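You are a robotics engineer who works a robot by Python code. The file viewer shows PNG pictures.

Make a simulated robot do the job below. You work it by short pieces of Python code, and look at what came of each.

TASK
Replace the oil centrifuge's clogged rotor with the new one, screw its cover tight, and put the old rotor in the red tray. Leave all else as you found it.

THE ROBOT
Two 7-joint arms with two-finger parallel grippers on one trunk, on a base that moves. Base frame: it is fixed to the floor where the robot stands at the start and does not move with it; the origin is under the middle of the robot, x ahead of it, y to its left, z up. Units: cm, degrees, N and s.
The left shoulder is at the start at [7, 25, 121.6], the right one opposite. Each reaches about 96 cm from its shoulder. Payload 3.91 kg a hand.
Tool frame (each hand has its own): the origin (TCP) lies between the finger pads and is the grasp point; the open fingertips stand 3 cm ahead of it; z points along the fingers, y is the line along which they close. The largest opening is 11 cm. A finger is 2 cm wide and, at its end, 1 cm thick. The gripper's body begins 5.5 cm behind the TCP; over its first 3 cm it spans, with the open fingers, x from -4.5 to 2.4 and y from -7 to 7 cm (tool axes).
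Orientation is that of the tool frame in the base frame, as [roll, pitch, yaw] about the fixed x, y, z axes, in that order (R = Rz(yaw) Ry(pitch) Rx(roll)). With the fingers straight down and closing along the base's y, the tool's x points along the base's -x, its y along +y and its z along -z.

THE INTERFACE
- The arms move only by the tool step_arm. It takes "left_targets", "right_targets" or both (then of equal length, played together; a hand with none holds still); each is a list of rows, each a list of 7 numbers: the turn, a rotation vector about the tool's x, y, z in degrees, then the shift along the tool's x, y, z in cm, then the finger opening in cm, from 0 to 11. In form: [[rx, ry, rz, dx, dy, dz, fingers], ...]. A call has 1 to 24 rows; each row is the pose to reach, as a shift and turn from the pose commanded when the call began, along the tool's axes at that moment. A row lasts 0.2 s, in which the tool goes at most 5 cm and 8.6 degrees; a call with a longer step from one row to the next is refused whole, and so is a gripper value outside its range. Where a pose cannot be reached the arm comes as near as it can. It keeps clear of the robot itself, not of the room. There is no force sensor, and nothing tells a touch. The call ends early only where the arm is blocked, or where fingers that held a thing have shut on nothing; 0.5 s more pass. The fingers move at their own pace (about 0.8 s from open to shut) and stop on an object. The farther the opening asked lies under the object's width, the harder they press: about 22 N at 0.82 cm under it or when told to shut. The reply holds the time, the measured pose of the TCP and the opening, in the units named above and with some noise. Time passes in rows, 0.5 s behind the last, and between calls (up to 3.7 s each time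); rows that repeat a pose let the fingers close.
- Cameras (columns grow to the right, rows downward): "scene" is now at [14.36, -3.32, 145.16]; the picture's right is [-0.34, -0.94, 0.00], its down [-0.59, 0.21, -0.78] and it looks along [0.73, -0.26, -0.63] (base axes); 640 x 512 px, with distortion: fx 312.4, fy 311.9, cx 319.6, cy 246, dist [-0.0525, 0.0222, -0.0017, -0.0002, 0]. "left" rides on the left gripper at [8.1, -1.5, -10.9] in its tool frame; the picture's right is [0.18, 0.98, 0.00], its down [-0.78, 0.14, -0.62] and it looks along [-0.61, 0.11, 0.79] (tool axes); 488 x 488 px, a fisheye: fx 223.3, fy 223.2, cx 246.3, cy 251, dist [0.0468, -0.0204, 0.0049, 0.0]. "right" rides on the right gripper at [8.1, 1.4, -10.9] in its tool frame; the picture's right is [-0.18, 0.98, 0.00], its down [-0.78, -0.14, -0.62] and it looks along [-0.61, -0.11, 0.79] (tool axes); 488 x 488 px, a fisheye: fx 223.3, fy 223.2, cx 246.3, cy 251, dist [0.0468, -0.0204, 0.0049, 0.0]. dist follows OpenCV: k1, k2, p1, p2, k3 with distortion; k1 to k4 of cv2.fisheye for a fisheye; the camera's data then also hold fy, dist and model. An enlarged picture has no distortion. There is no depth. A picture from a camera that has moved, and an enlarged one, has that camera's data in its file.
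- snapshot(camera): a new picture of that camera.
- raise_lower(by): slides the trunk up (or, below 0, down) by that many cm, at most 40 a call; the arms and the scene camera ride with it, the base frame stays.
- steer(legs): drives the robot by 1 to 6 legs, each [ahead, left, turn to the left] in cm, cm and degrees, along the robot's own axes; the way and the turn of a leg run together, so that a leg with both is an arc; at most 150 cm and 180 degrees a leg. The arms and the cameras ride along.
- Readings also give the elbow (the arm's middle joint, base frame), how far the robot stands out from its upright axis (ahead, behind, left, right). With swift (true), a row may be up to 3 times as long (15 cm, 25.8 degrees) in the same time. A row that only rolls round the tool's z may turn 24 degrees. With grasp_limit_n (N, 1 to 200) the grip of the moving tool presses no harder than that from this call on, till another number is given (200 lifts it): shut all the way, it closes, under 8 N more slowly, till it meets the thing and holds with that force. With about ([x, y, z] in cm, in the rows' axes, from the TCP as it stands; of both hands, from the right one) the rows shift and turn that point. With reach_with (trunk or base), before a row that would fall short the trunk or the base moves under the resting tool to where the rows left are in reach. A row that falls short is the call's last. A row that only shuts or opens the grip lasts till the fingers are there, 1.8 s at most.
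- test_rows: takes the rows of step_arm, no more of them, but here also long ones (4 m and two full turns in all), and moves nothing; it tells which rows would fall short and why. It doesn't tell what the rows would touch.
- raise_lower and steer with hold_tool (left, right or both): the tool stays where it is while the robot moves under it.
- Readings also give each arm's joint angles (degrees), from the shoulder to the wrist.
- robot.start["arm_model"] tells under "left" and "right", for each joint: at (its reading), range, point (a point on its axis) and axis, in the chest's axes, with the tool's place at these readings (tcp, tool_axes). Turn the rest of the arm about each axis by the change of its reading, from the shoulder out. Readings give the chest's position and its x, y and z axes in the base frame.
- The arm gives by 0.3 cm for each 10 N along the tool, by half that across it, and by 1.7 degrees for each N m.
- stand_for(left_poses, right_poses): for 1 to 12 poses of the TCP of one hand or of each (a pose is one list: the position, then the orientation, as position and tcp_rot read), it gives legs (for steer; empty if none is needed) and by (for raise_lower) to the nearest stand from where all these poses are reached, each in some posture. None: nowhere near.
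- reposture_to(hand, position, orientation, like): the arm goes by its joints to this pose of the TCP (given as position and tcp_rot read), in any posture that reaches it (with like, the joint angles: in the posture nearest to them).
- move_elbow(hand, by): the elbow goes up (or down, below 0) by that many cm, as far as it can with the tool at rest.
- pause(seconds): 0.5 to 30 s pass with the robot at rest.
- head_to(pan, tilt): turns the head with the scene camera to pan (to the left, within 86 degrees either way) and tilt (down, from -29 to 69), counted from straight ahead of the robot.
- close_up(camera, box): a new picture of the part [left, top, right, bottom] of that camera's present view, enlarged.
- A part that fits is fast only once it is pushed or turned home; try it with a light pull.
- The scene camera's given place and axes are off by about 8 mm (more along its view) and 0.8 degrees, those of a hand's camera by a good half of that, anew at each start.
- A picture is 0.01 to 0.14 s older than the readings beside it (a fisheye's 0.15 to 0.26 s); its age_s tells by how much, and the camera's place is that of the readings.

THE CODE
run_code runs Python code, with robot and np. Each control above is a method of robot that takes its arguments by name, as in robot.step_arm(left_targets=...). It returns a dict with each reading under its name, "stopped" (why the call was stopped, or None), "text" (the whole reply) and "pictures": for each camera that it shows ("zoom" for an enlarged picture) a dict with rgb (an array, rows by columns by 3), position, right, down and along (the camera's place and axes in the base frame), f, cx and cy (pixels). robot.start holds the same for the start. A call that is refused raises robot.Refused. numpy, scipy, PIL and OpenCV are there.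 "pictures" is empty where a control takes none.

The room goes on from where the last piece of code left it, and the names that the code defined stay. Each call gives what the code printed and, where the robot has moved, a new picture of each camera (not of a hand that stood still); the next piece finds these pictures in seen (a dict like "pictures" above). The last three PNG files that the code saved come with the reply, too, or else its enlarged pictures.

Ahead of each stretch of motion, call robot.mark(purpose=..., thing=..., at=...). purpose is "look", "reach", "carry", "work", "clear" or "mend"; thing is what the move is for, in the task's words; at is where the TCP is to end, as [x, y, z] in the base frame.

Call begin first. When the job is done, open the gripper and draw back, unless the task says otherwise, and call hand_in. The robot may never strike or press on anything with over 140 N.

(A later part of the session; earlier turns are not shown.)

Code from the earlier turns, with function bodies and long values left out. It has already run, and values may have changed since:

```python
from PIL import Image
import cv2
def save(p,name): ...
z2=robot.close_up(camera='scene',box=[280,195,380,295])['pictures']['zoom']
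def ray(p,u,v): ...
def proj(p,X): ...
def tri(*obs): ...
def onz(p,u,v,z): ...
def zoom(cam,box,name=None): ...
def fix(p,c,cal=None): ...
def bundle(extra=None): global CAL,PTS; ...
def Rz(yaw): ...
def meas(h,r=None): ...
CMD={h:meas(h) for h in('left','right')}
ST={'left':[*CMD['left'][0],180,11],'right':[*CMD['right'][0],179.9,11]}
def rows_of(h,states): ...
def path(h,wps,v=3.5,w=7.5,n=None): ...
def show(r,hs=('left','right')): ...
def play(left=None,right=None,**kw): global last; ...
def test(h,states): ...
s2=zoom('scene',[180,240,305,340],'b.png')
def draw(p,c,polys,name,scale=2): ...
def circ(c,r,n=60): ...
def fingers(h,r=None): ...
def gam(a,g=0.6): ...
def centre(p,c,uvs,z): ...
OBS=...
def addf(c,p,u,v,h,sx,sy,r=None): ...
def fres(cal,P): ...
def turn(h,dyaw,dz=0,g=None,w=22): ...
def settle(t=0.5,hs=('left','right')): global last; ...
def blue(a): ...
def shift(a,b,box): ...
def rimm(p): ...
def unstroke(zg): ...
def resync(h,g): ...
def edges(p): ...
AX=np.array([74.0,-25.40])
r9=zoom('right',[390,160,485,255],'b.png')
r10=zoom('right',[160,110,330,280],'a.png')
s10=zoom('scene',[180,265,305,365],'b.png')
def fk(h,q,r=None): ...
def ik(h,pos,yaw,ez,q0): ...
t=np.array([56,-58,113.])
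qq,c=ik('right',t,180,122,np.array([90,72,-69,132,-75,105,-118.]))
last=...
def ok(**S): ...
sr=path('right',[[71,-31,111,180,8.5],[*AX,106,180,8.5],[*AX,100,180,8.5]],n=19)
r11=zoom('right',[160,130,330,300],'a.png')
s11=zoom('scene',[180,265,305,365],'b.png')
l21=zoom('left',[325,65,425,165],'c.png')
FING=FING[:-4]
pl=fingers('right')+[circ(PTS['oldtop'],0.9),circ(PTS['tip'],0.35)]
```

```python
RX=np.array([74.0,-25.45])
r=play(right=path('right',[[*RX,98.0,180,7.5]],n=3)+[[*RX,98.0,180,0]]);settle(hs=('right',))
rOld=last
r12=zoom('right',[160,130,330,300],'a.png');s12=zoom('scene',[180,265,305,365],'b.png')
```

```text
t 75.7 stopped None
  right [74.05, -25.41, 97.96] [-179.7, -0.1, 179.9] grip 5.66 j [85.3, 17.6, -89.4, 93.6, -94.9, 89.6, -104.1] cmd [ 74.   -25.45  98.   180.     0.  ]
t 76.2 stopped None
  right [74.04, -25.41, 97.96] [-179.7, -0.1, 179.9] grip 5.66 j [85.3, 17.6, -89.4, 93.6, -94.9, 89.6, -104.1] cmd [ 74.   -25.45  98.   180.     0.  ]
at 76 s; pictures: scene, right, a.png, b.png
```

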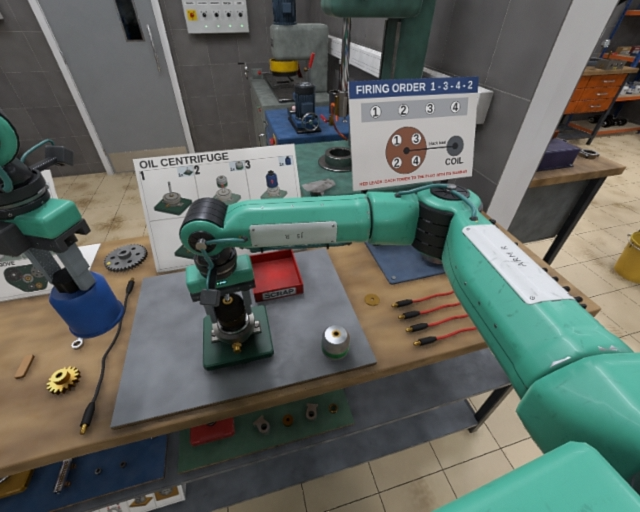

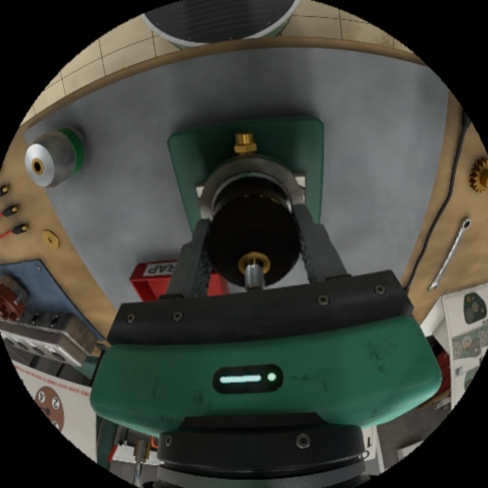

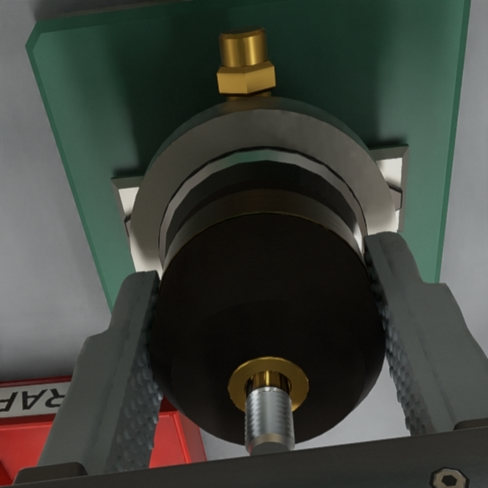

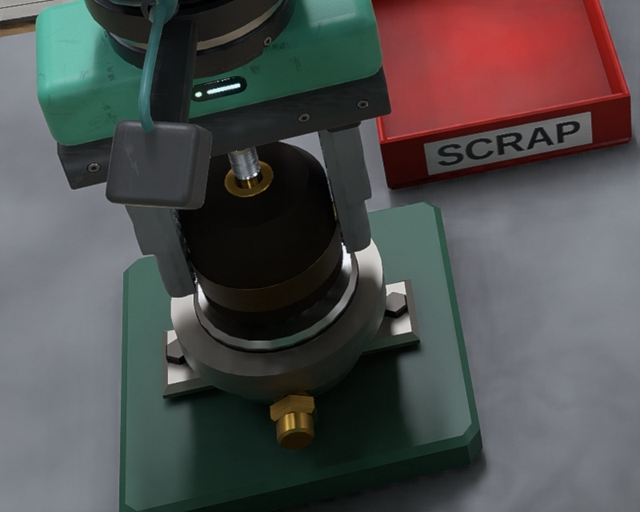

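```python
robot.mark(purpose='carry',thing="old rotor (off the spindle, to the red tray)",at=[89.5,-37.2,91.4])
r=play(right=[[*RX,z,180,0] for z in (98.15,98.4,98.75,99.15,99.5)])
r13=zoom('right',[160,130,330,300])
sl_=shift(r12['rgb'],r13['rgb'],(190,195,320,250));print('slip px',sl_)
if not r['stopped'] and r['right_position'][2]>99.2 and abs(sl_[1])<4:
    r=play(right=path('right',[[*RX,107.3,180,0]],v=1.0))
r14=zoom('right',[160,130,330,300]);Image.fromarray(gam(np.hstack([r13['rgb'],r14['rgb']]))).save('a.png');s14=zoom('scene',[180,265,305,365],'b.png');l22=zoom('left',[325,65,425,165],'c.png')
```

```text
t 77.7 stopped None
  right [74.13, -25.41, 99.55] [-179.8, -0.1, 179.9] grip 5.66 j [86.4, 17.6, -88.5, 93.7, -93.7, 90.7, -104.1] cmd [ 74.   -25.45  99.5  180.     0.  ]
slip px [ 0.12422446 -0.01173414]
t 80.4 stopped None
  right [73.95, -25.38, 107.54] [-179.8, -0.1, 179.9] grip 5.66 j [92.0, 17.5, -84.3, 93.4, -87.9, 96.3, -104.0] cmd [ 74.   -25.45 107.3  180.     0.  ]
at 80 s; pictures: scene, right, a.png, b.png, c.png
```

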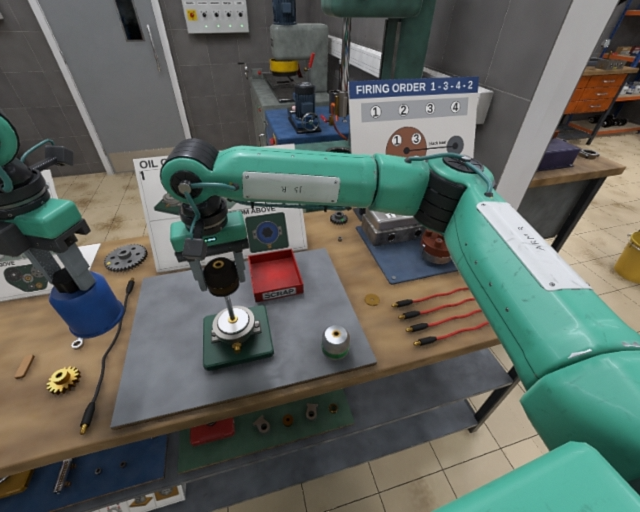

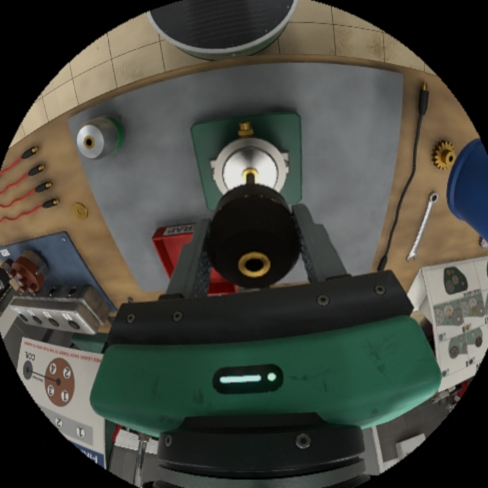

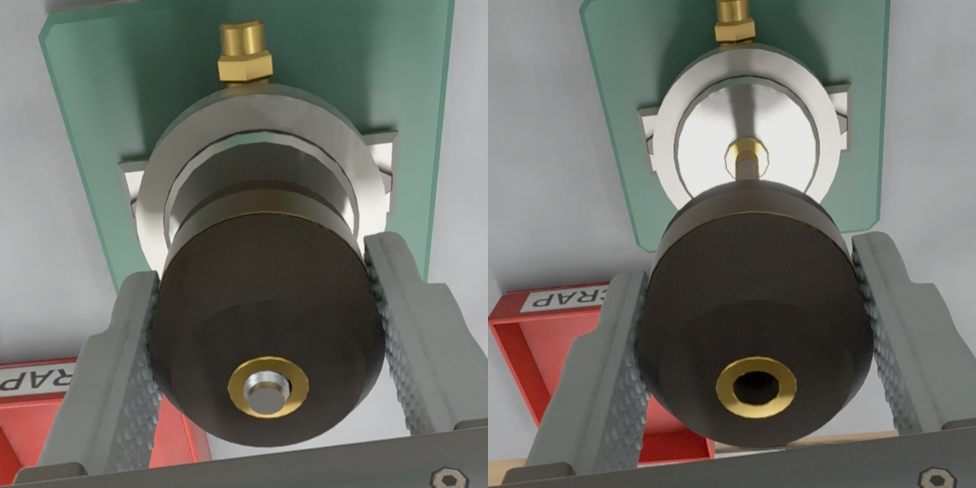

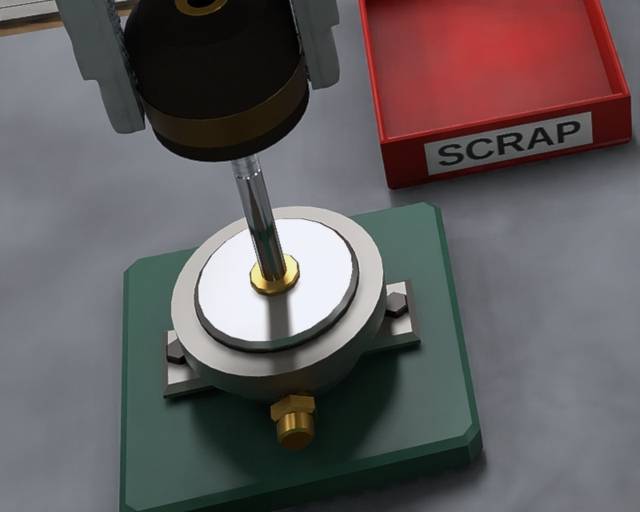

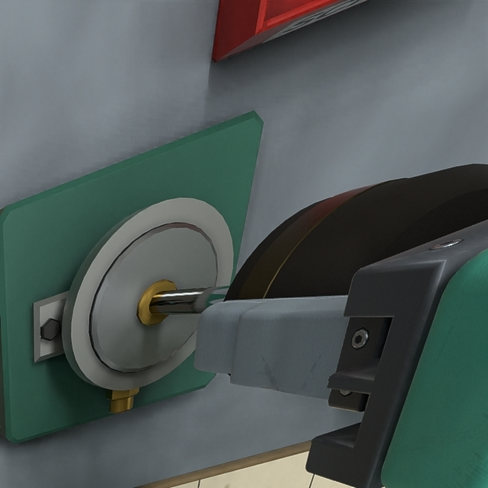

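```python
print('tray floor',tri((fix(s2,'s'),575,94),(fix(r10,'r'),232,453),(fix(z2,'s'),429,88)))
print('tray FR',tri((fix(s2,'s'),569,51),(fix(r10,'r'),227,479)),'FL',tri((fix(s2,'s'),348,88),(fix(r10,'r'),360,468)))
print('collar',tri((fix(s14,'s'),274.5,272),(fix(l22,'l'),160,302)))
TR=np.array([89.0,-37.2])
sr=path('right',[[80,-30,106,178,0],[88,-36.4,99,175,0],[*TR,94,175,0],[*TR,92,175,0]],n=13)+[[*TR,91.5,175,0],[*TR,91.2,175,0]]
sr=path('right',[[80,-30,106,178,0],[88,-36.4,99,175,0],[*TR,95,175,0],[*TR,91.2,175,0]],n=16)
ok(right=sr);r=play(right=sr)
r15=zoom('right',[160,130,330,300],'a.png');s15=zoom('scene',[230,230,330,310],'b.png')
l23=zoom('left',[345,85,410,145],'c.png')
```

```text
tray floor (array([ 95.39, -43.33,  87.74]), [0.25, 0.27, 0.05])
tray FR (array([ 97.02, -43.8 ,  89.52]), [0.03, 0.03]) FL (array([ 96.82, -31.56,  90.46]), [0.08, 0.08])
collar (array([ 73.87, -25.33,  94.  ]), [0.05, 0.05])
t 84.0 stopped None
  right [89.07, -37.24, 91.53] [-180.0, 0.1, 175.0] grip 5.66 j [80.9, 20.0, -89.5, 65.8, -96.9, 83.9, -129.0] cmd [ 89.  -37.2  91.2 175.    0. ]
at 84 s; pictures: scene, right, a.png, b.png, c.png
```

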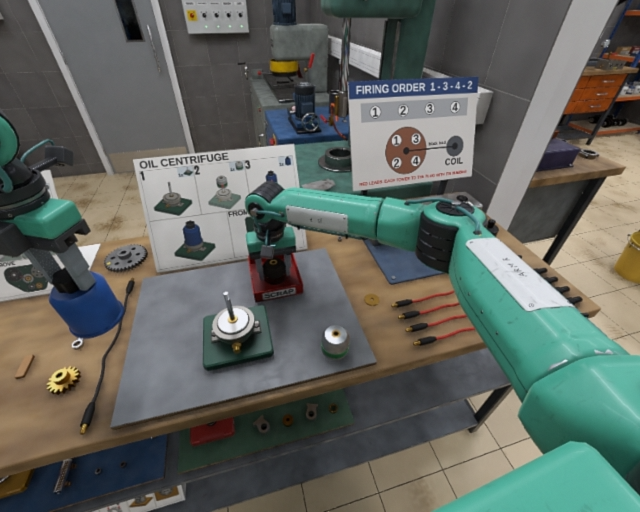

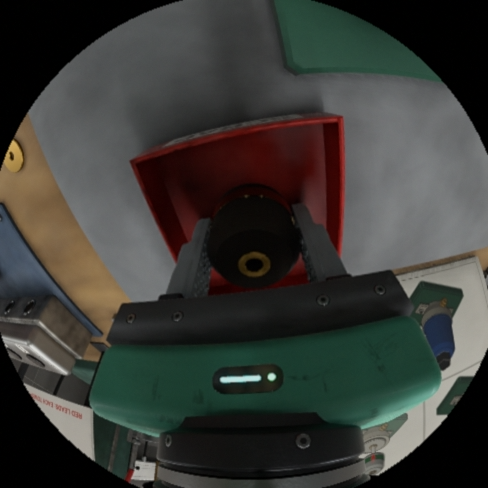

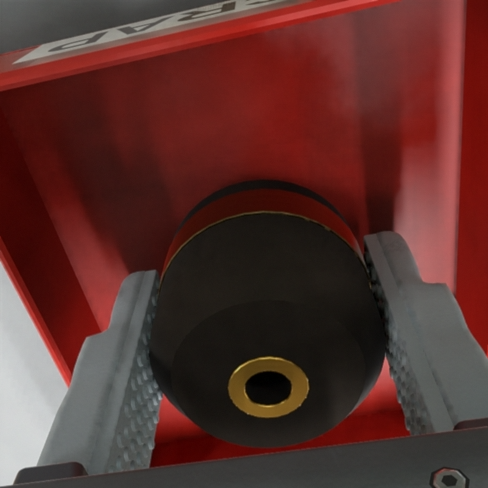

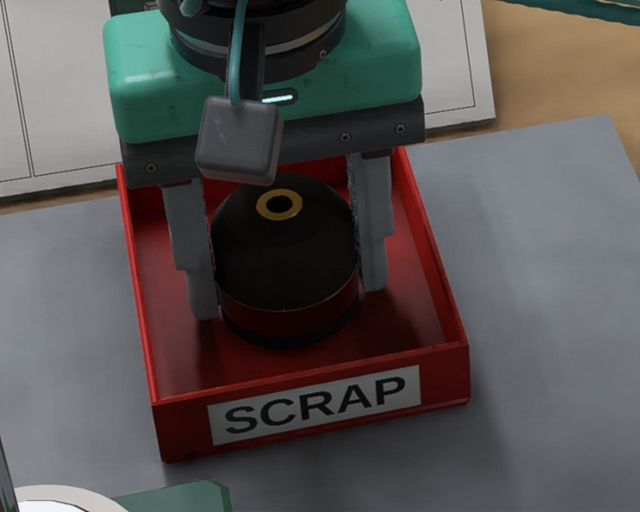

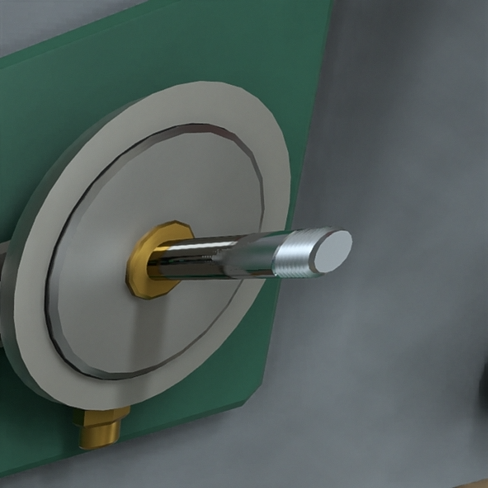

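```python
r=play(right=[[*TR,91.0,175,0],[*TR,90.85,175,0]])
NR=np.array([64.8,-44.26])
robot.mark(purpose='clear',thing="old rotor",at=[*TR,99])
r=play(right=[[*TR,90.85,175,7.4]])
robot.mark(purpose='reach',thing="new rotor",at=[*NR,90.95])
sr=path('right',[[*TR,96.5,175,7.4],[85,-38.6,100.5,176,8],[69,-43.2,100.5,179.5,8.5],[*NR,97,180,8.5],[*NR,93,180,8.5]],n=16)
print(np.round(sr,1));ok(right=sr);r=play(right=sr);settle()
r16=zoom('right',[160,130,330,300],'a.png');s16=zoom('scene',[295,290,395,370],'b.png');l24=zoom('left',[160,130,330,300],'c.png')
```

```text
t 84.5 stopped None
  right [89.07, -37.24, 91.53] [-180.0, 0.1, 174.9] grip 5.66 j [80.8, 19.9, -89.5, 65.6, -96.9, 83.9, -129.1] cmd [ 89.   -37.2   90.85 175.     0.  ]
t 85.5 stopped None
  right [88.96, -37.31, 90.79] [-179.9, 0.1, 174.9] grip 7.4 j [80.4, 19.9, -89.8, 65.7, -97.2, 83.3, -128.9] cmd [ 89.   -37.2   90.85 175.     7.4 ]
[[ 89.  -37.2  91.3 175.    7.4]
 [ 89.  -37.2  92.6 175.    7.4]
 [ 89.  -37.2  94.6 175.    7.4]
 [ 88.9 -37.2  97.  175.    7.4]
 [ 86.8 -38.   99.7 175.6   7.8]
 [ 84.1 -38.9 100.5 176.2   8.1]
 [ 81.3 -39.8 100.5 176.9   8.2]
 [ 78.1 -40.7 100.5 177.7   8.3]
 [ 74.8 -41.6 100.5 178.4   8.4]
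 [ 71.7 -42.5 100.5 179.    8.5]
 [ 68.9 -43.2 100.5 179.5   8.5]
 [ 65.9 -44.   98.9 179.9   8.5]
 [ 64.8 -44.3  96.6 180.    8.5]
 [ 64.8 -44.3  94.7 180.    8.5]
 [ 64.8 -44.3  93.4 180.    8.5]
 [ 64.8 -44.3  93.  180.    8.5]]
t 89.7 stopped None
  right [64.72, -44.23, 93.09] [-179.8, -0.2, 179.8] grip 8.34 j [79.8, 47.9, -92.3, 120.3, -101.1, 85.0, -106.9] cmd [ 64.8  -44.26  93.   180.     8.5 ]
t 90.2 stopped None
  left [71.87, -5.53, 115.86] [-179.7, -0.1, -30.1] grip 4.02 j [99.7, 44.2, -80.9, 106.0, -79.2, 103.0, 33.6] cmd [ 71.86  -5.32 115.75 329.9    0.  ]
  right [64.73, -44.23, 93.1] [-179.8, -0.2, 179.7] grip 8.34 j [79.8, 47.9, -92.3, 120.3, -101.1, 85.0, -106.9] cmd [ 64.8  -44.26  93.   180.     8.5 ]
at 90 s; pictures: scene, right, a.png, b.png, c.png
```

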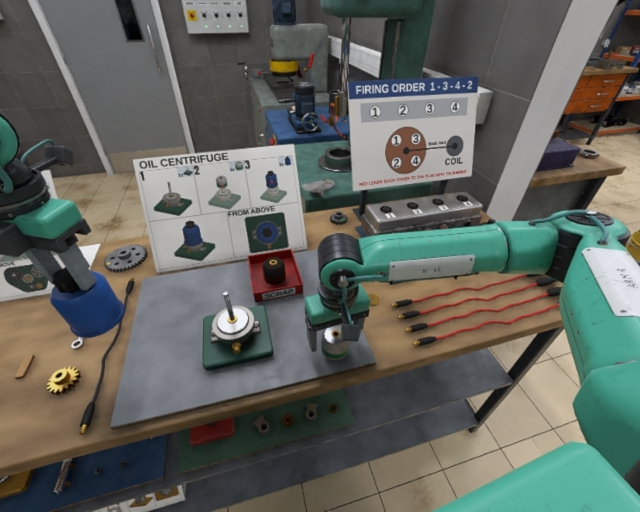

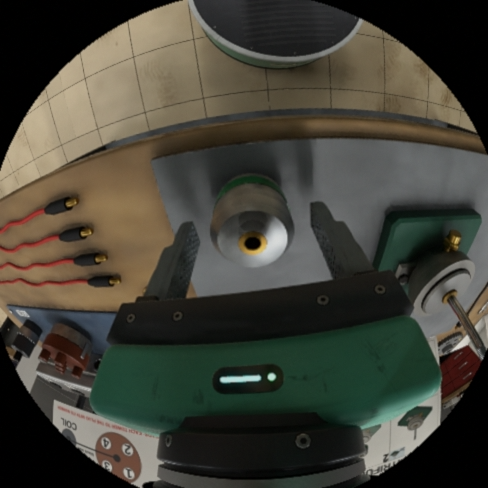

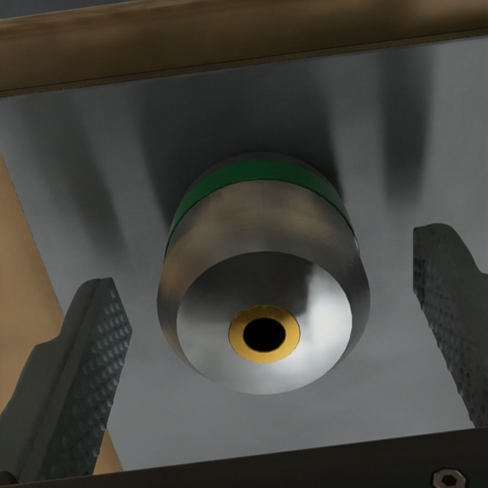

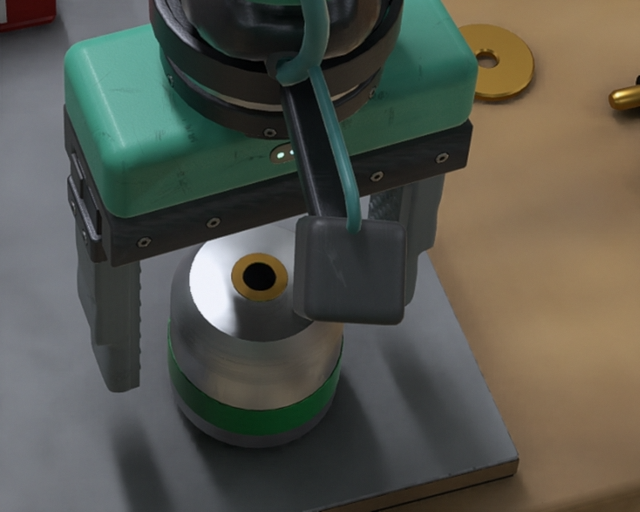

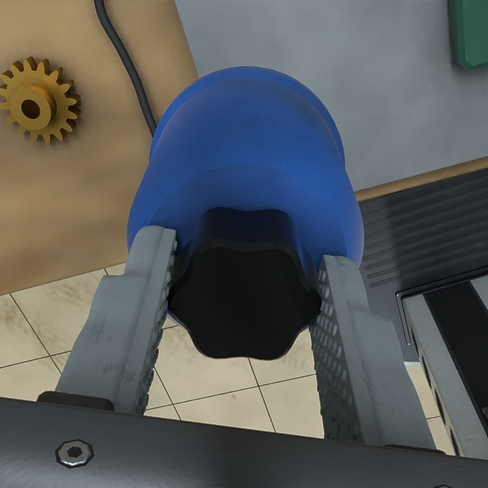

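```python
c=onz(fix(r16,'r'),264.5,334.5,92.57);print(c,onz(fix(s16,'s'),259.5,276.5,92.57))
NR=np.array([64.82,-44.2])
r=play(right=path('right',[[*NR,90.93,180,7.5]],n=3)+[[*NR,90.93,180,0]])
r17=zoom('right',[160,130,330,300]);Image.fromarray(np.hstack([gam(r12['rgb']),r17['rgb']])).save('a.png');rNew=last
def ring(p,box):
    x0,y0,x1,y1=box;a=p['rgb'][y0:y1,x0:x1].astype(float)
    m=((a[...,0]-a[...,2])>0.45*a[...,0])&(a[...,0]>45)
    m=cv2.morphologyEx(m.astype(np.uint8),cv2.MORPH_OPEN,np.ones((3,3)))
    h=cv2.convexHull(np.argwhere(m)[:,::-1].astype(np.int32));(cx,cy),(w,hh),an=cv2.fitEllipse(h)
    return np.round([cx+x0,cy+y0,w,hh],1)
for p in (r13,r14,r15,r17):print(ring(p,(215,340,325,430)))
```

```text
[ 64.77 -44.23  92.57] [ 64.79 -44.25  92.57]
t 91.9 stopped None
  right [64.78, -44.13, 90.99] [-179.8, 0.0, -180.0] grip 5.47 j [77.9, 47.3, -93.4, 119.2, -103.3, 83.6, -107.3] cmd [ 64.82 -44.2   90.93 180.     0.  ]
[267.9 387.   62.2  80.1]
[267.9 387.1  62.   79.6]
[267.9 386.8  62.1  81.4]
[265.  387.   59.8  79.6]
at 92 s; pictures: scene, right, a.png
```

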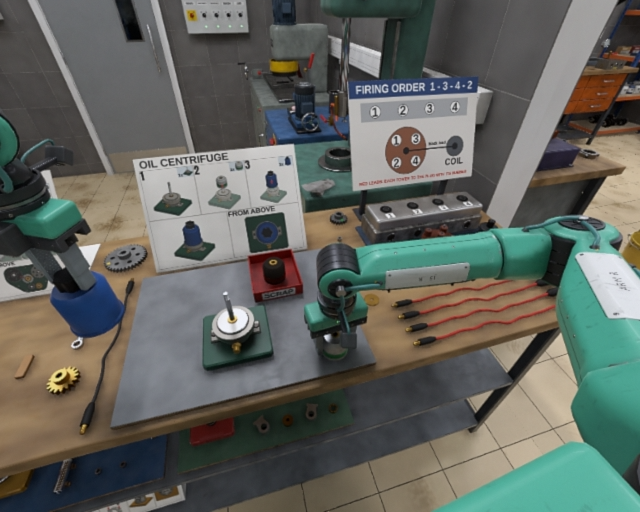

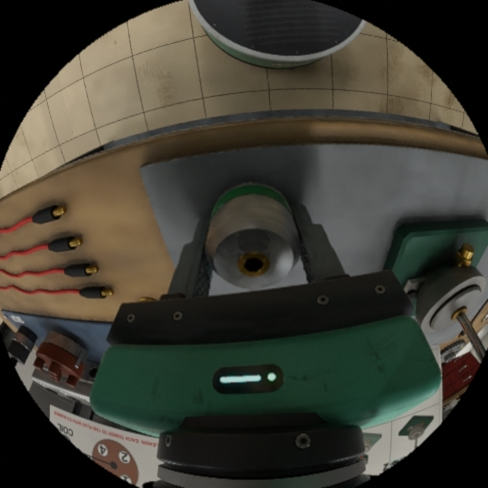

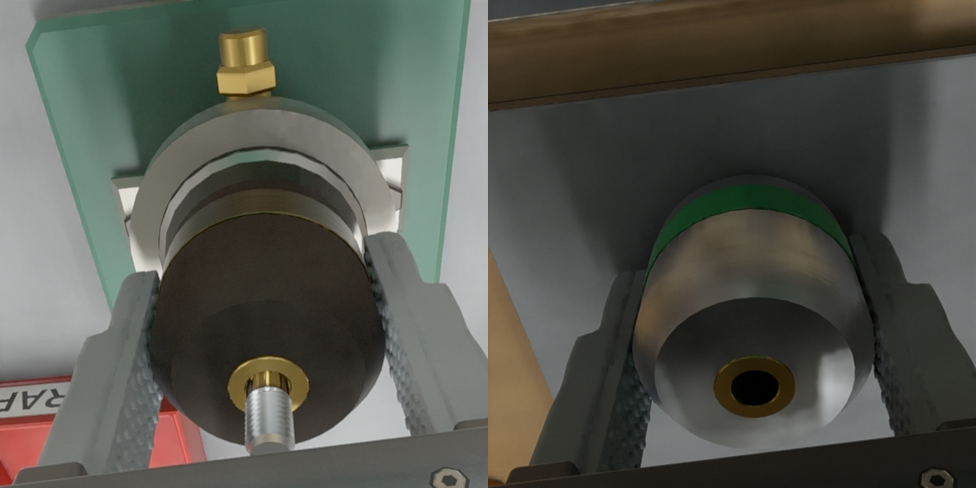

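```python
robot.mark(purpose='carry',thing="new rotor (onto the spindle)",at=[*RX,98])
sr=path('right',[[*NR,95,180,0],[66.5,-40.5,104.5,180,0],[71,-31.5,108.5,180,0],[*RX,107.6,180,0],[*RX,106.6,180,0]],n=15)
print(np.round(sr,1));ok(right=sr);r=play(right=sr);settle(hs=('right',))
r18=zoom('right',[160,130,330,300]);Image.fromarray(np.hstack([gam(r14['rgb']),r18['rgb']])).save('a.png');print(ring(r18,(215,340,325,430)))
s18=zoom('scene',[185,250,275,322],'b.png');l25=zoom('left',[345,65,445,165],'c.png')
```

```text
[[ 64.8 -44.2  91.3 180.    0. ]
 [ 64.8 -44.2  92.5 180.    0. ]
 [ 64.8 -44.2  94.5 180.    0. ]
 [ 64.9 -44.   97.2 180.    0. ]
 [ 65.3 -43.  100.3 180.    0. ]
 [ 66.  -41.7 103.  180.    0. ]
 [ 66.7 -40.2 104.8 180.    0. ]
 [ 67.7 -38.1 106.4 180.    0. ]
 [ 69.  -35.5 107.7 180.    0. ]
 [ 70.4 -32.7 108.4 180.    0. ]
 [ 71.8 -29.9 108.5 180.    0. ]
 [ 73.3 -26.8 108.2 180.    0. ]
 [ 74.  -25.5 107.8 180.    0. ]
 [ 74.  -25.4 107.1 180.    0. ]
 [ 74.  -25.4 106.6 180.    0. ]]
t 96.0 stopped None
  right [73.98, -25.53, 106.63] [-179.8, 0.2, 180.0] grip 5.47 j [92.1, 17.6, -85.7, 93.6, -88.1, 94.7, -104.1] cmd [ 74.   -25.45 106.6  180.     0.  ]
t 96.5 stopped None
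  right [73.98, -25.56, 106.6] [-179.8, 0.2, 180.0] grip 5.47 j [92.0, 17.7, -85.7, 93.6, -88.1, 94.7, -104.1] cmd [ 74.   -25.45 106.6  180.     0.  ]
[262.8 385.6  64.4  68.2]
at 97 s; pictures: scene, right, a.png, b.png, c.png
```

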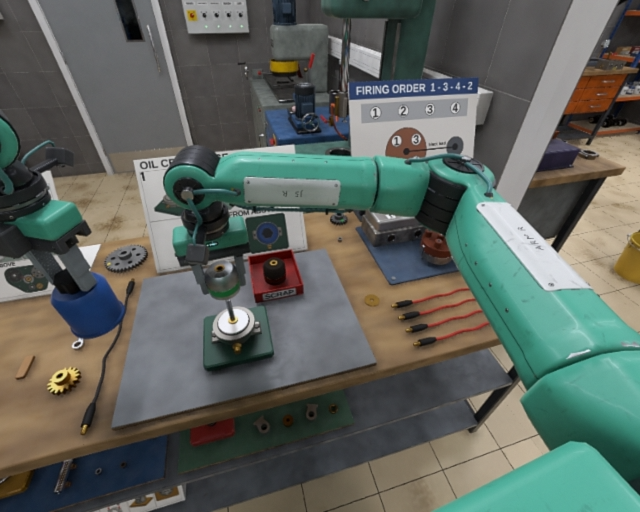

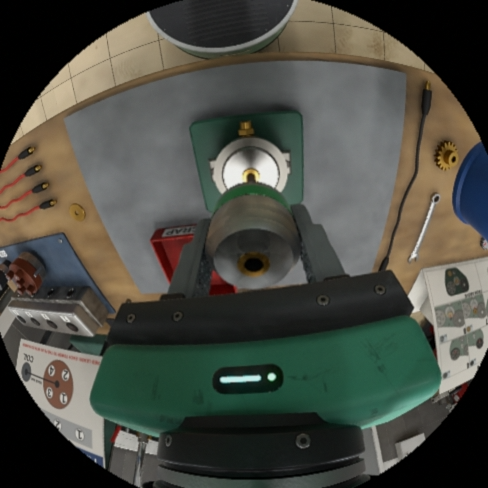

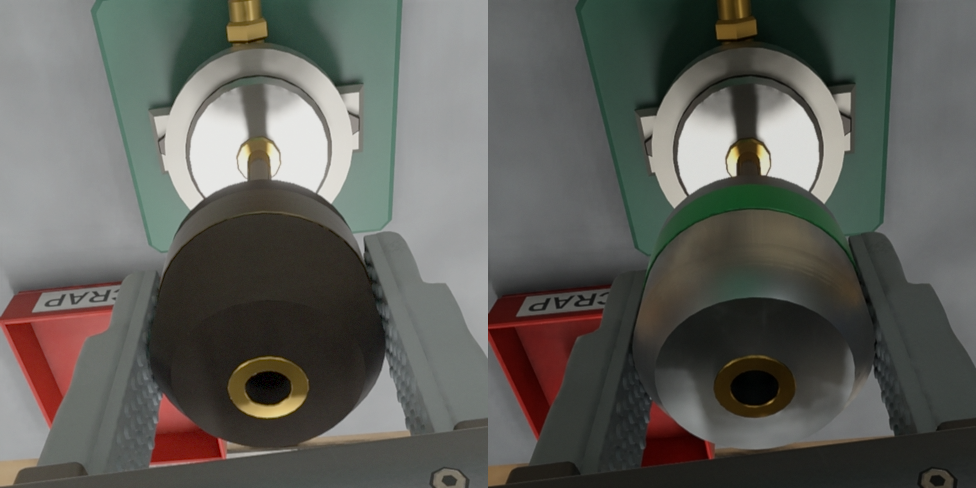

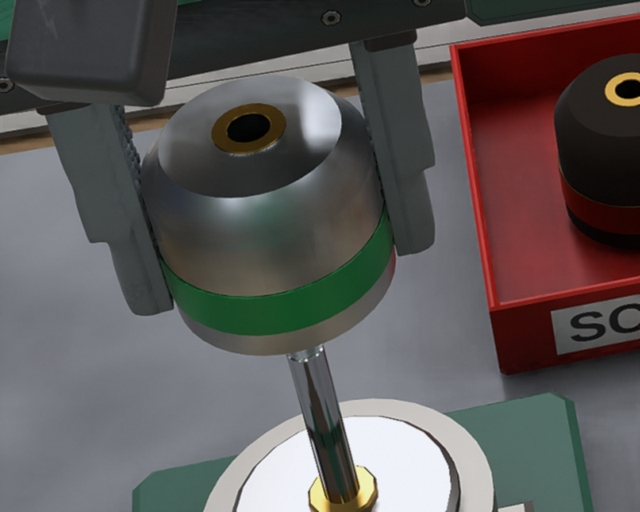

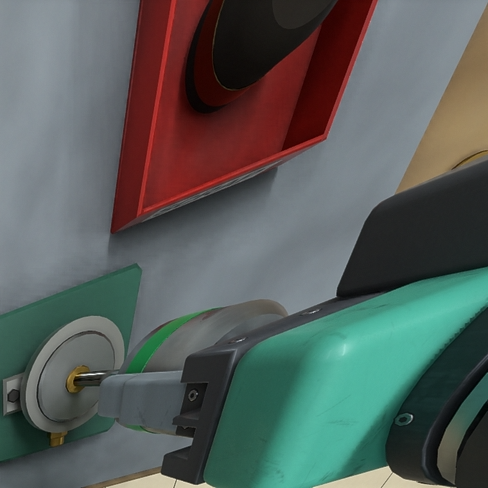

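```python
OBS['tip'].append(('l',l23,333.5,251))
print('tip',tri(*[(fix(p,c),u,v) for c,p,u,v in OBS['tip']]))
top=onz(fix(r18,'r'),266.5,386.5,106.6+1.58);print('top by right cam',top,'by scene',onz(fix(s18,'s'),248.5,128.5,106.6+1.58))
l26=zoom('left',[350,90,430,150])
pl=[circ(top,0.9),circ(top-[0,0,3.7],2.82),circ(top-[0,0,4.9],2.82),[[73.97,-25.35,94],[73.97,-25.35,108.2]],circ([73.97,-25.35,93.85],0.9)]
draw(r18,'r',pl,'a.png');draw(s18,'s',pl,'b.png',1.5);draw(l26,'l',pl,'c.png')
```

```text
tip (array([ 74.  , -25.34, 101.45]), [0.01, 0.02, 0.03, 0.03])
top by right cam [ 74.06 -25.41 108.18] by scene [ 73.97 -25.42 108.18]
at 97 s; pictures: a.png, b.png, c.png
```

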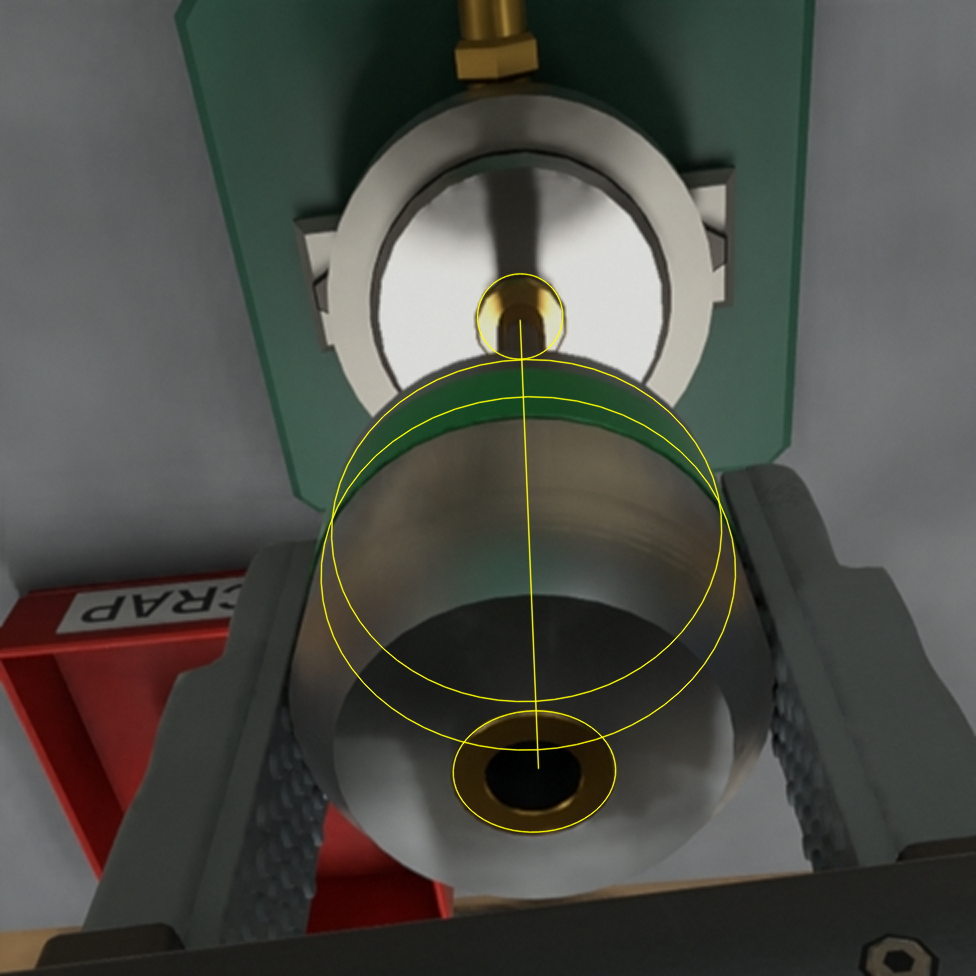

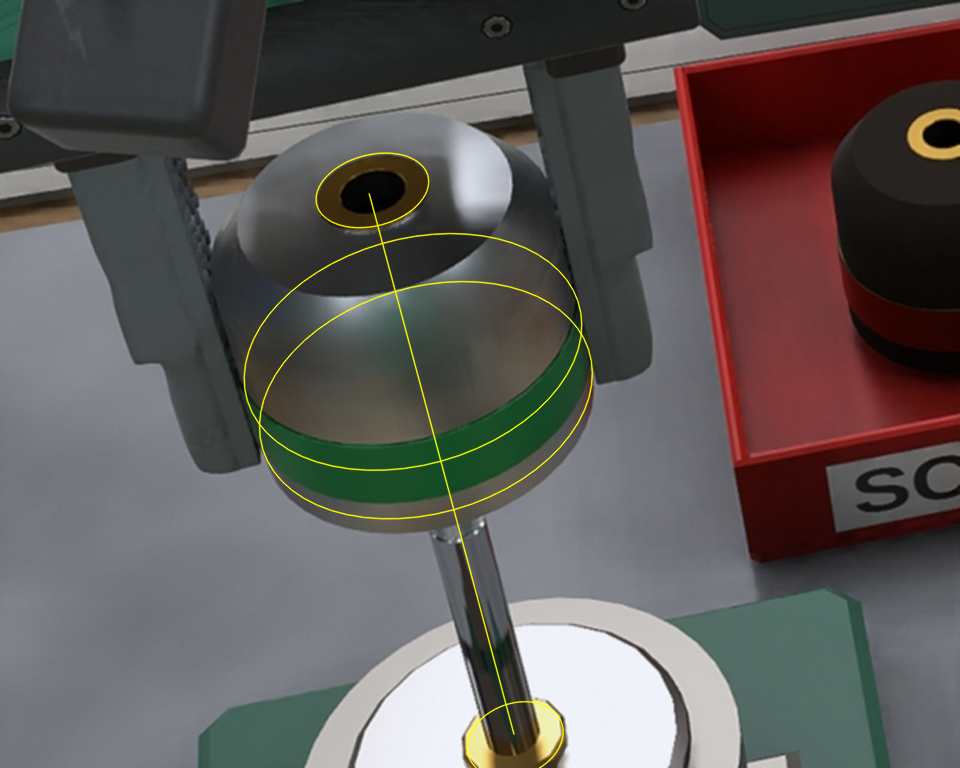

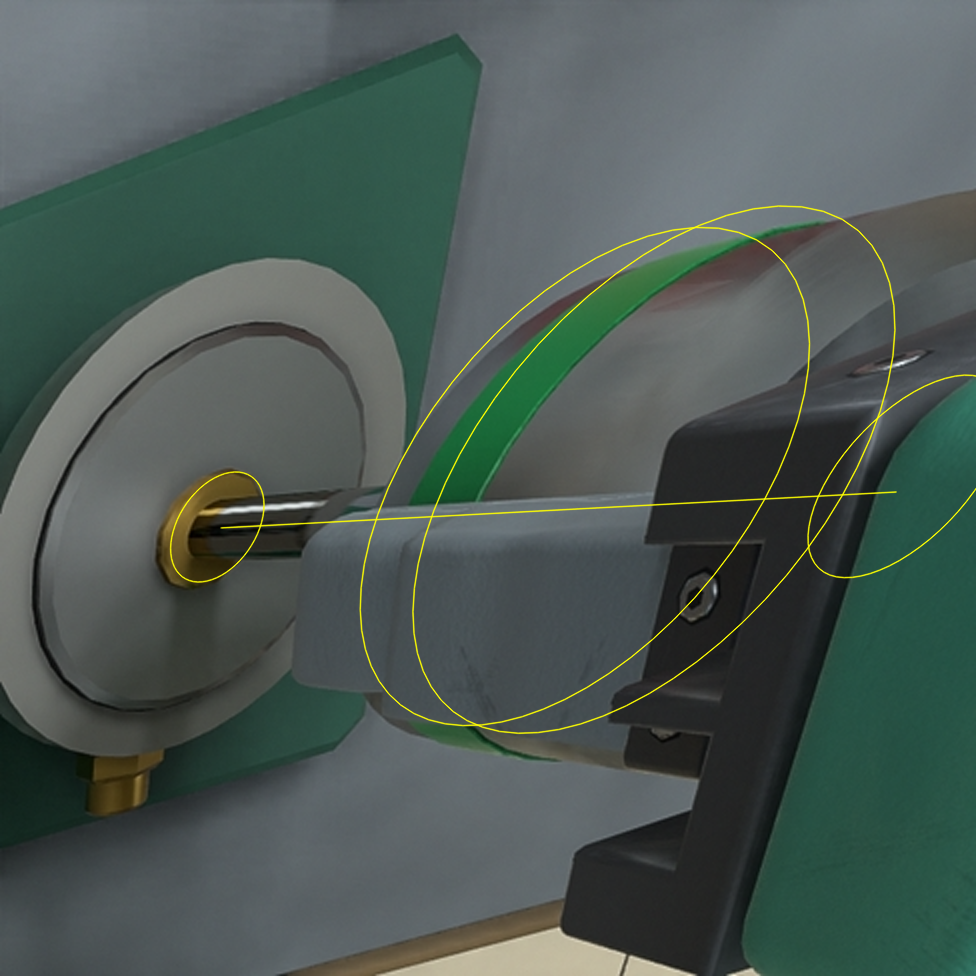

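```python
SP=np.array([73.98,-25.35])
def lat(p,c,u,v):
    o,d=ray(fix(p,c),u,v);n=np.array([-d[1],d[0]]);n/=np.linalg.norm(n)
    t=(SP-o[:2])@d[:2]/(d[:2]@d[:2])
    return round(float((o[:2]-SP)@n),3),n.round(2),round(float(o[2]+t*d[2]),1)
l27=zoom('left',[368,95,418,145]);Image.fromarray(cv2.resize(gam(l27['rgb'],0.8),None,fx=2,fy=2,interpolation=cv2.INTER_CUBIC)).save('a.png')
for n,u,v in [('rot up',400,112),('rot up',470,98.5),('rot low',275,380),('rot low',340,388),('sp up',150,245.5),('sp low',140,277.5)]:print(n,lat(l26,'l',u,v))
print('old on spindle',lat(l21,'l',235,218),'old lifted',lat(l22,'l',400,179),lat(l22,'l',470,165))
print('tip',lat(l23,'l',320,228),lat(l23,'l',310,277))
for n,u,v in [('rot L',158,248),('rot R',390,210),('sp L',287,356),('sp R',325,347)]:print(n,lat(s18,'s',u,v))
```

```text
rot up (2.633, array([ 0.99, -0.16]), 105.5)
rot up (2.573, array([ 0.99, -0.16]), 107.2)
rot low (-2.982, array([ 0.89, -0.46]), 105.8)
rot low (-2.934, array([ 0.89, -0.45]), 107.9)
sp up (0.472, array([ 0.96, -0.28]), 96.4)
sp low (-0.492, array([ 0.95, -0.33]), 96.5)
old on spindle (2.638, array([ 0.99, -0.16]), 98.5) old lifted (2.613, array([ 0.99, -0.16]), 106.0) (2.551, array([ 0.99, -0.16]), 108.0)
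tip (0.464, array([ 0.96, -0.28]), 100.6) (-0.502, array([ 0.94, -0.33]), 100.9)
rot L (2.762, array([-0.14,  0.99]), 105.3)
rot R (-2.949, array([-0.01,  1.  ]), 104.4)
sp L (0.486, array([-0.09,  1.  ]), 100.0)
sp R (-0.519, array([-0.06,  1.  ]), 99.9)
at 97 s; pictures: a.png
```

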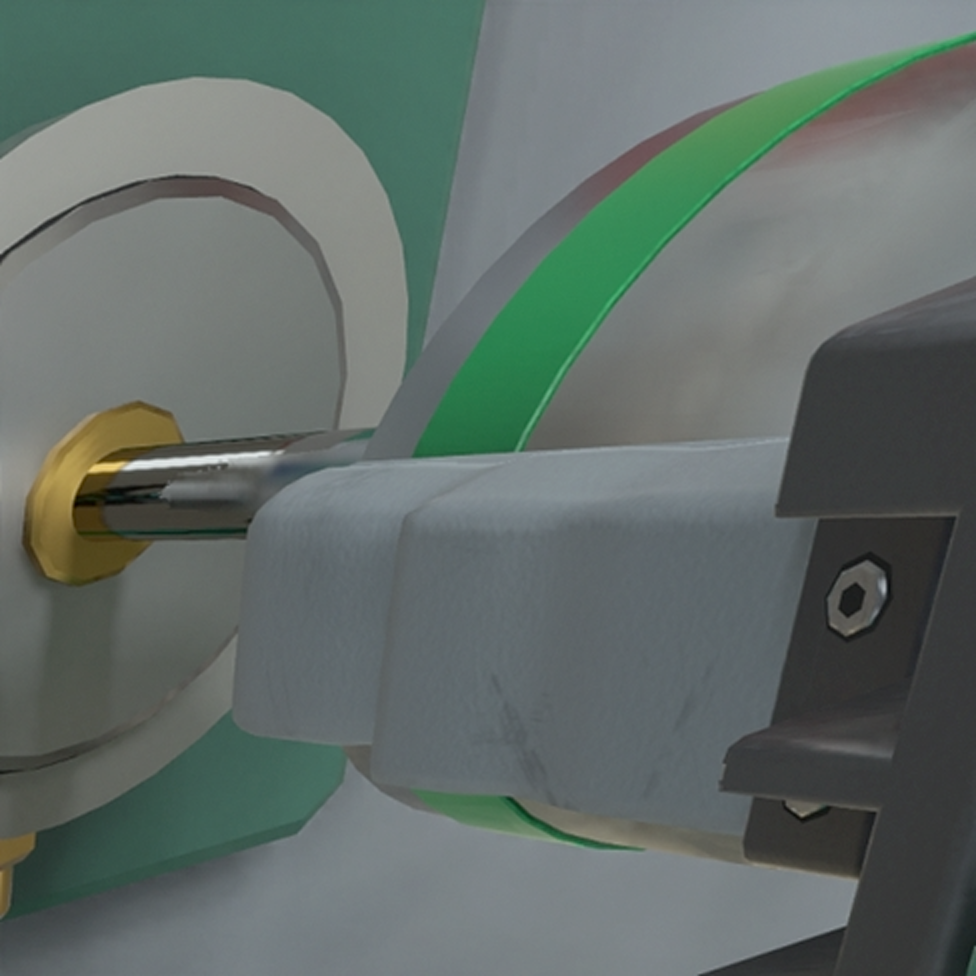

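```python
RX=np.array([74.17,-25.35])
r=play(right=[[*RX,z,180,0] for z in (106.4,106.1,105.9)]);settle(hs=('right',))
s19=zoom('scene',[185,250,275,322],'b.png');l28=zoom('left',[350,90,430,150],'a.png')
def moved(pa,pb,c,box,u,v):
    s=shift(pa['rgb'],pb['rgb'],box);return lat(pb,c,u+s[0],v+s[1])[0]-lat(pa,c,u,v)[0]
def rel(lq,sq):
    a=-0.16+moved(l26,lq,'l',(250,108,410,205),330,150)-moved(l26,lq,'l',(60,220,140,300),110,262)
    b=-0.077+moved(s18,sq,'s',(200,95,300,165),248,128)-moved(s18,sq,'s',(300,440,400,505),340,490)
    return np.linalg.solve([[0.95,-0.31],[-0.07,1]],[a,b]).round(3)
print(rel(l28,s19))
```

```text
t 97.4 stopped None
  right [74.17, -25.42, 105.97] [-179.8, 0.2, 180.0] grip 5.47 j [91.5, 17.5, -86.1, 93.5, -88.6, 94.3, -104.2] cmd [ 74.17 -25.35 105.9  180.     0.  ]
t 97.9 stopped None
  right [74.18, -25.42, 105.99] [-179.8, 0.2, -179.9] grip 5.47 j [91.5, 17.5, -86.1, 93.4, -88.6, 94.3, -104.2] cmd [ 74.17 -25.35 105.9  180.     0.  ]
[-0.112  0.025]
at 98 s; pictures: scene, right, b.png, a.png
```

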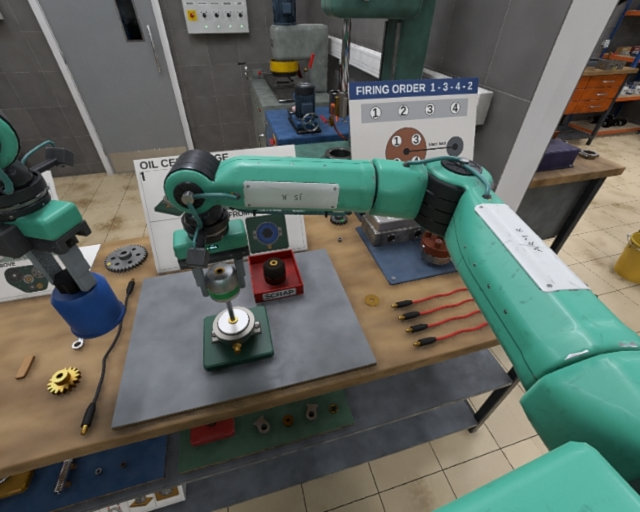

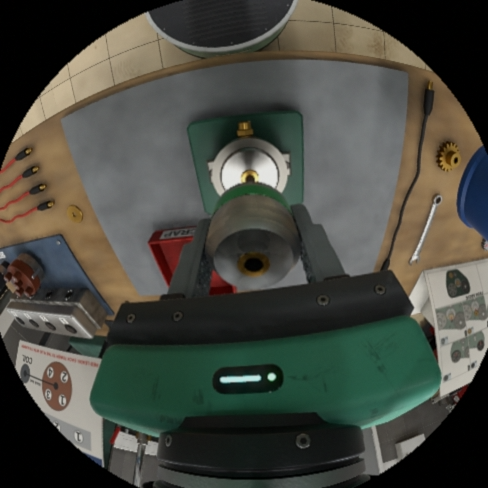

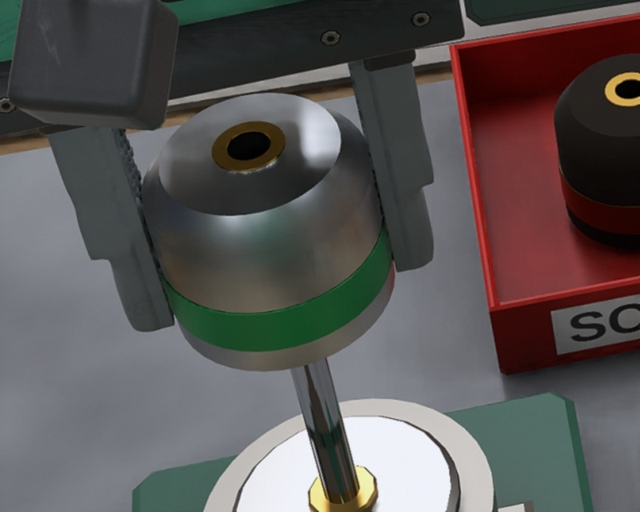

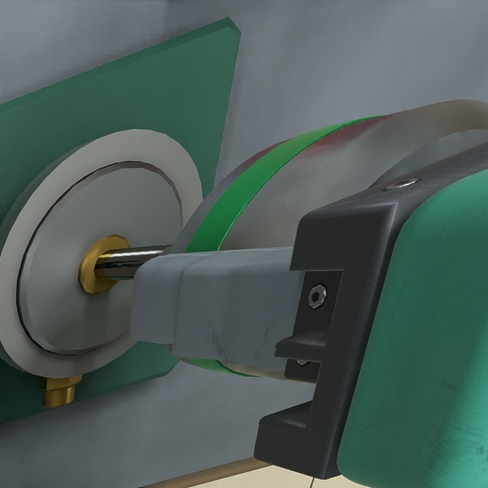

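```python
a=(lat(l28,'l',380,116)[0]+lat(l28,'l',255,376)[0])/2;print(a)
if abs(a)<0.1:
    r=play(right=[[*RX,z,180,0] for z in (105.7,105.5,105.3,105.1,104.9,104.7)])
    r19=zoom('right',[160,130,330,300],'a.png');print(shift(r18['rgb'],r19['rgb'],(215,340,325,430)),shift(r18['rgb'],r19['rgb'],(190,190,320,240)))
    s20=zoom('scene',[185,250,275,322],'b.png')
```

```text
-0.15399999999999991
at 98 s; pictures: none, as the robot has not moved
```

```python
def rect(p,c,z0=93,z1=109,W=4,k=100,kz=40):
    f=fix(p,c);o=f['position'];w=SP-o[:2];D=np.linalg.norm(w);a0=np.arctan2(w[1],w[0])
    L=np.arange(-W*k,W*k+1)/k;Z=z1-np.arange((z1-z0)*kz+1)/kz
    a=a0+np.arcsin(L/D);t=np.sqrt(D*D-L*L)
    xy=o[:2]+t[:,None]*np.stack([np.cos(a),np.sin(a)],1)
    X=np.concatenate([np.broadcast_to(xy,(len(Z),)+xy.shape),np.broadcast_to(Z[:,None,None],(len(Z),len(L),1))],2)
    uv=proj(f,X.reshape(-1,3)).reshape(len(Z),len(L),2).astype(np.float32)
    im=cv2.remap(p['rgb'],uv[...,0],uv[...,1],cv2.INTER_CUBIC);return im,L,Z
def rshow(p,c,name,ls=(-2.8,-0.5,0.5,2.8),**kw):
    im,L,Z=rect(p,c,**kw);im=gam(im,0.75)
    for l in ls: im[::4,np.abs(L-l).argmin()]=(255,255,0)
    Image.fromarray(im).save(name)
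rshow(l26,'l','a.png');rshow(l28,'l','b.png');rshow(s19,'s','c.png')
print(l26['position'],l26['along'],l28['position'],l28['along'])
```

```text
[ 79.57  -8.16 126.69] [-0.5742  0.2097 -0.7914] [ 79.57  -8.16 126.69] [-0.5742  0.2097 -0.7914]
at 98 s; pictures: a.png, b.png, c.png
```

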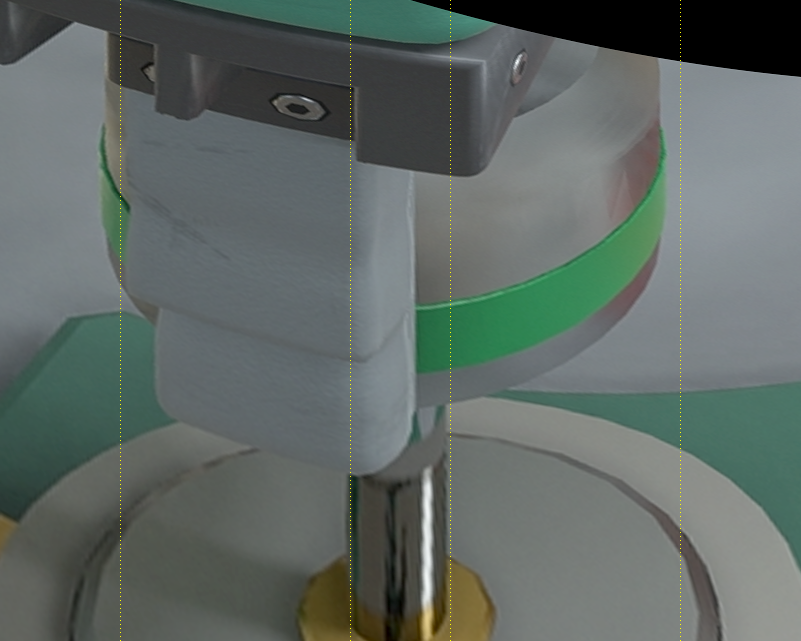

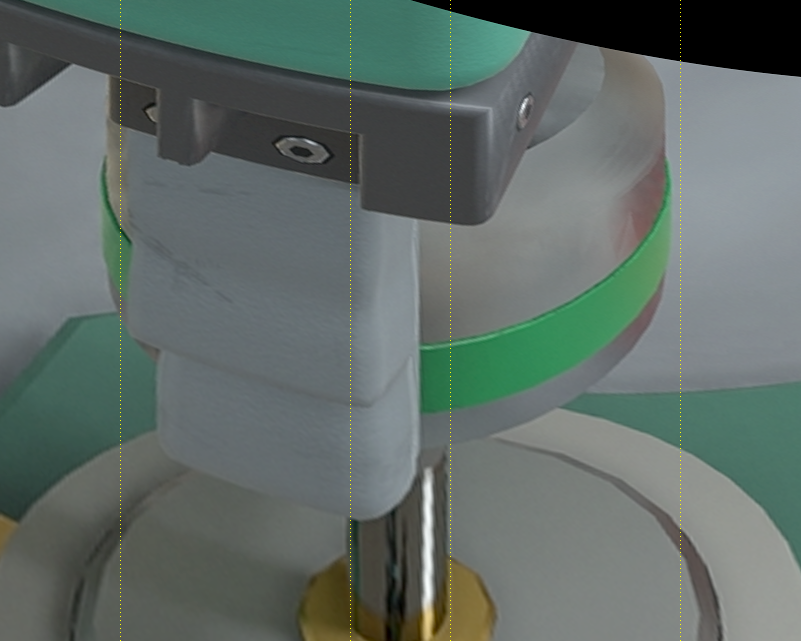

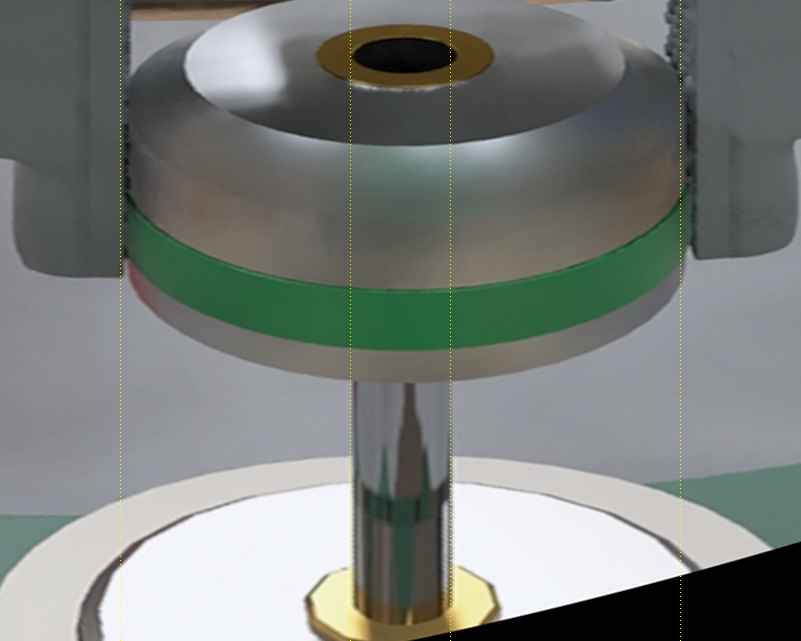

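```python
RX=np.array([74.27,-25.39])
r=play(right=[[*RX,z,180,0] for z in (105.8,105.65,105.45,105.25,105.05,104.85)])
r19=zoom('right',[160,130,330,300],'a.png');print(shift(r18['rgb'],r19['rgb'],(215,340,325,430)),shift(r18['rgb'],r19['rgb'],(190,190,320,240)))
s20=zoom('scene',[185,250,275,322]);l29=zoom('left',[350,90,430,150]);rshow(l29,'l','b.png');rshow(s20,'s','c.png')
```

```text
t 99.4 stopped None
  right [74.24, -25.39, 104.92] [-179.8, 0.1, -179.9] grip 5.47 j [90.7, 17.5, -86.6, 93.1, -89.3, 93.6, -104.6] cmd [ 74.27 -25.39 104.85 180.     0.  ]
[0.02101299 0.05140752] [ 0.50489226 -0.40966868]
at 99 s; pictures: scene, right, a.png, b.png, c.png
```

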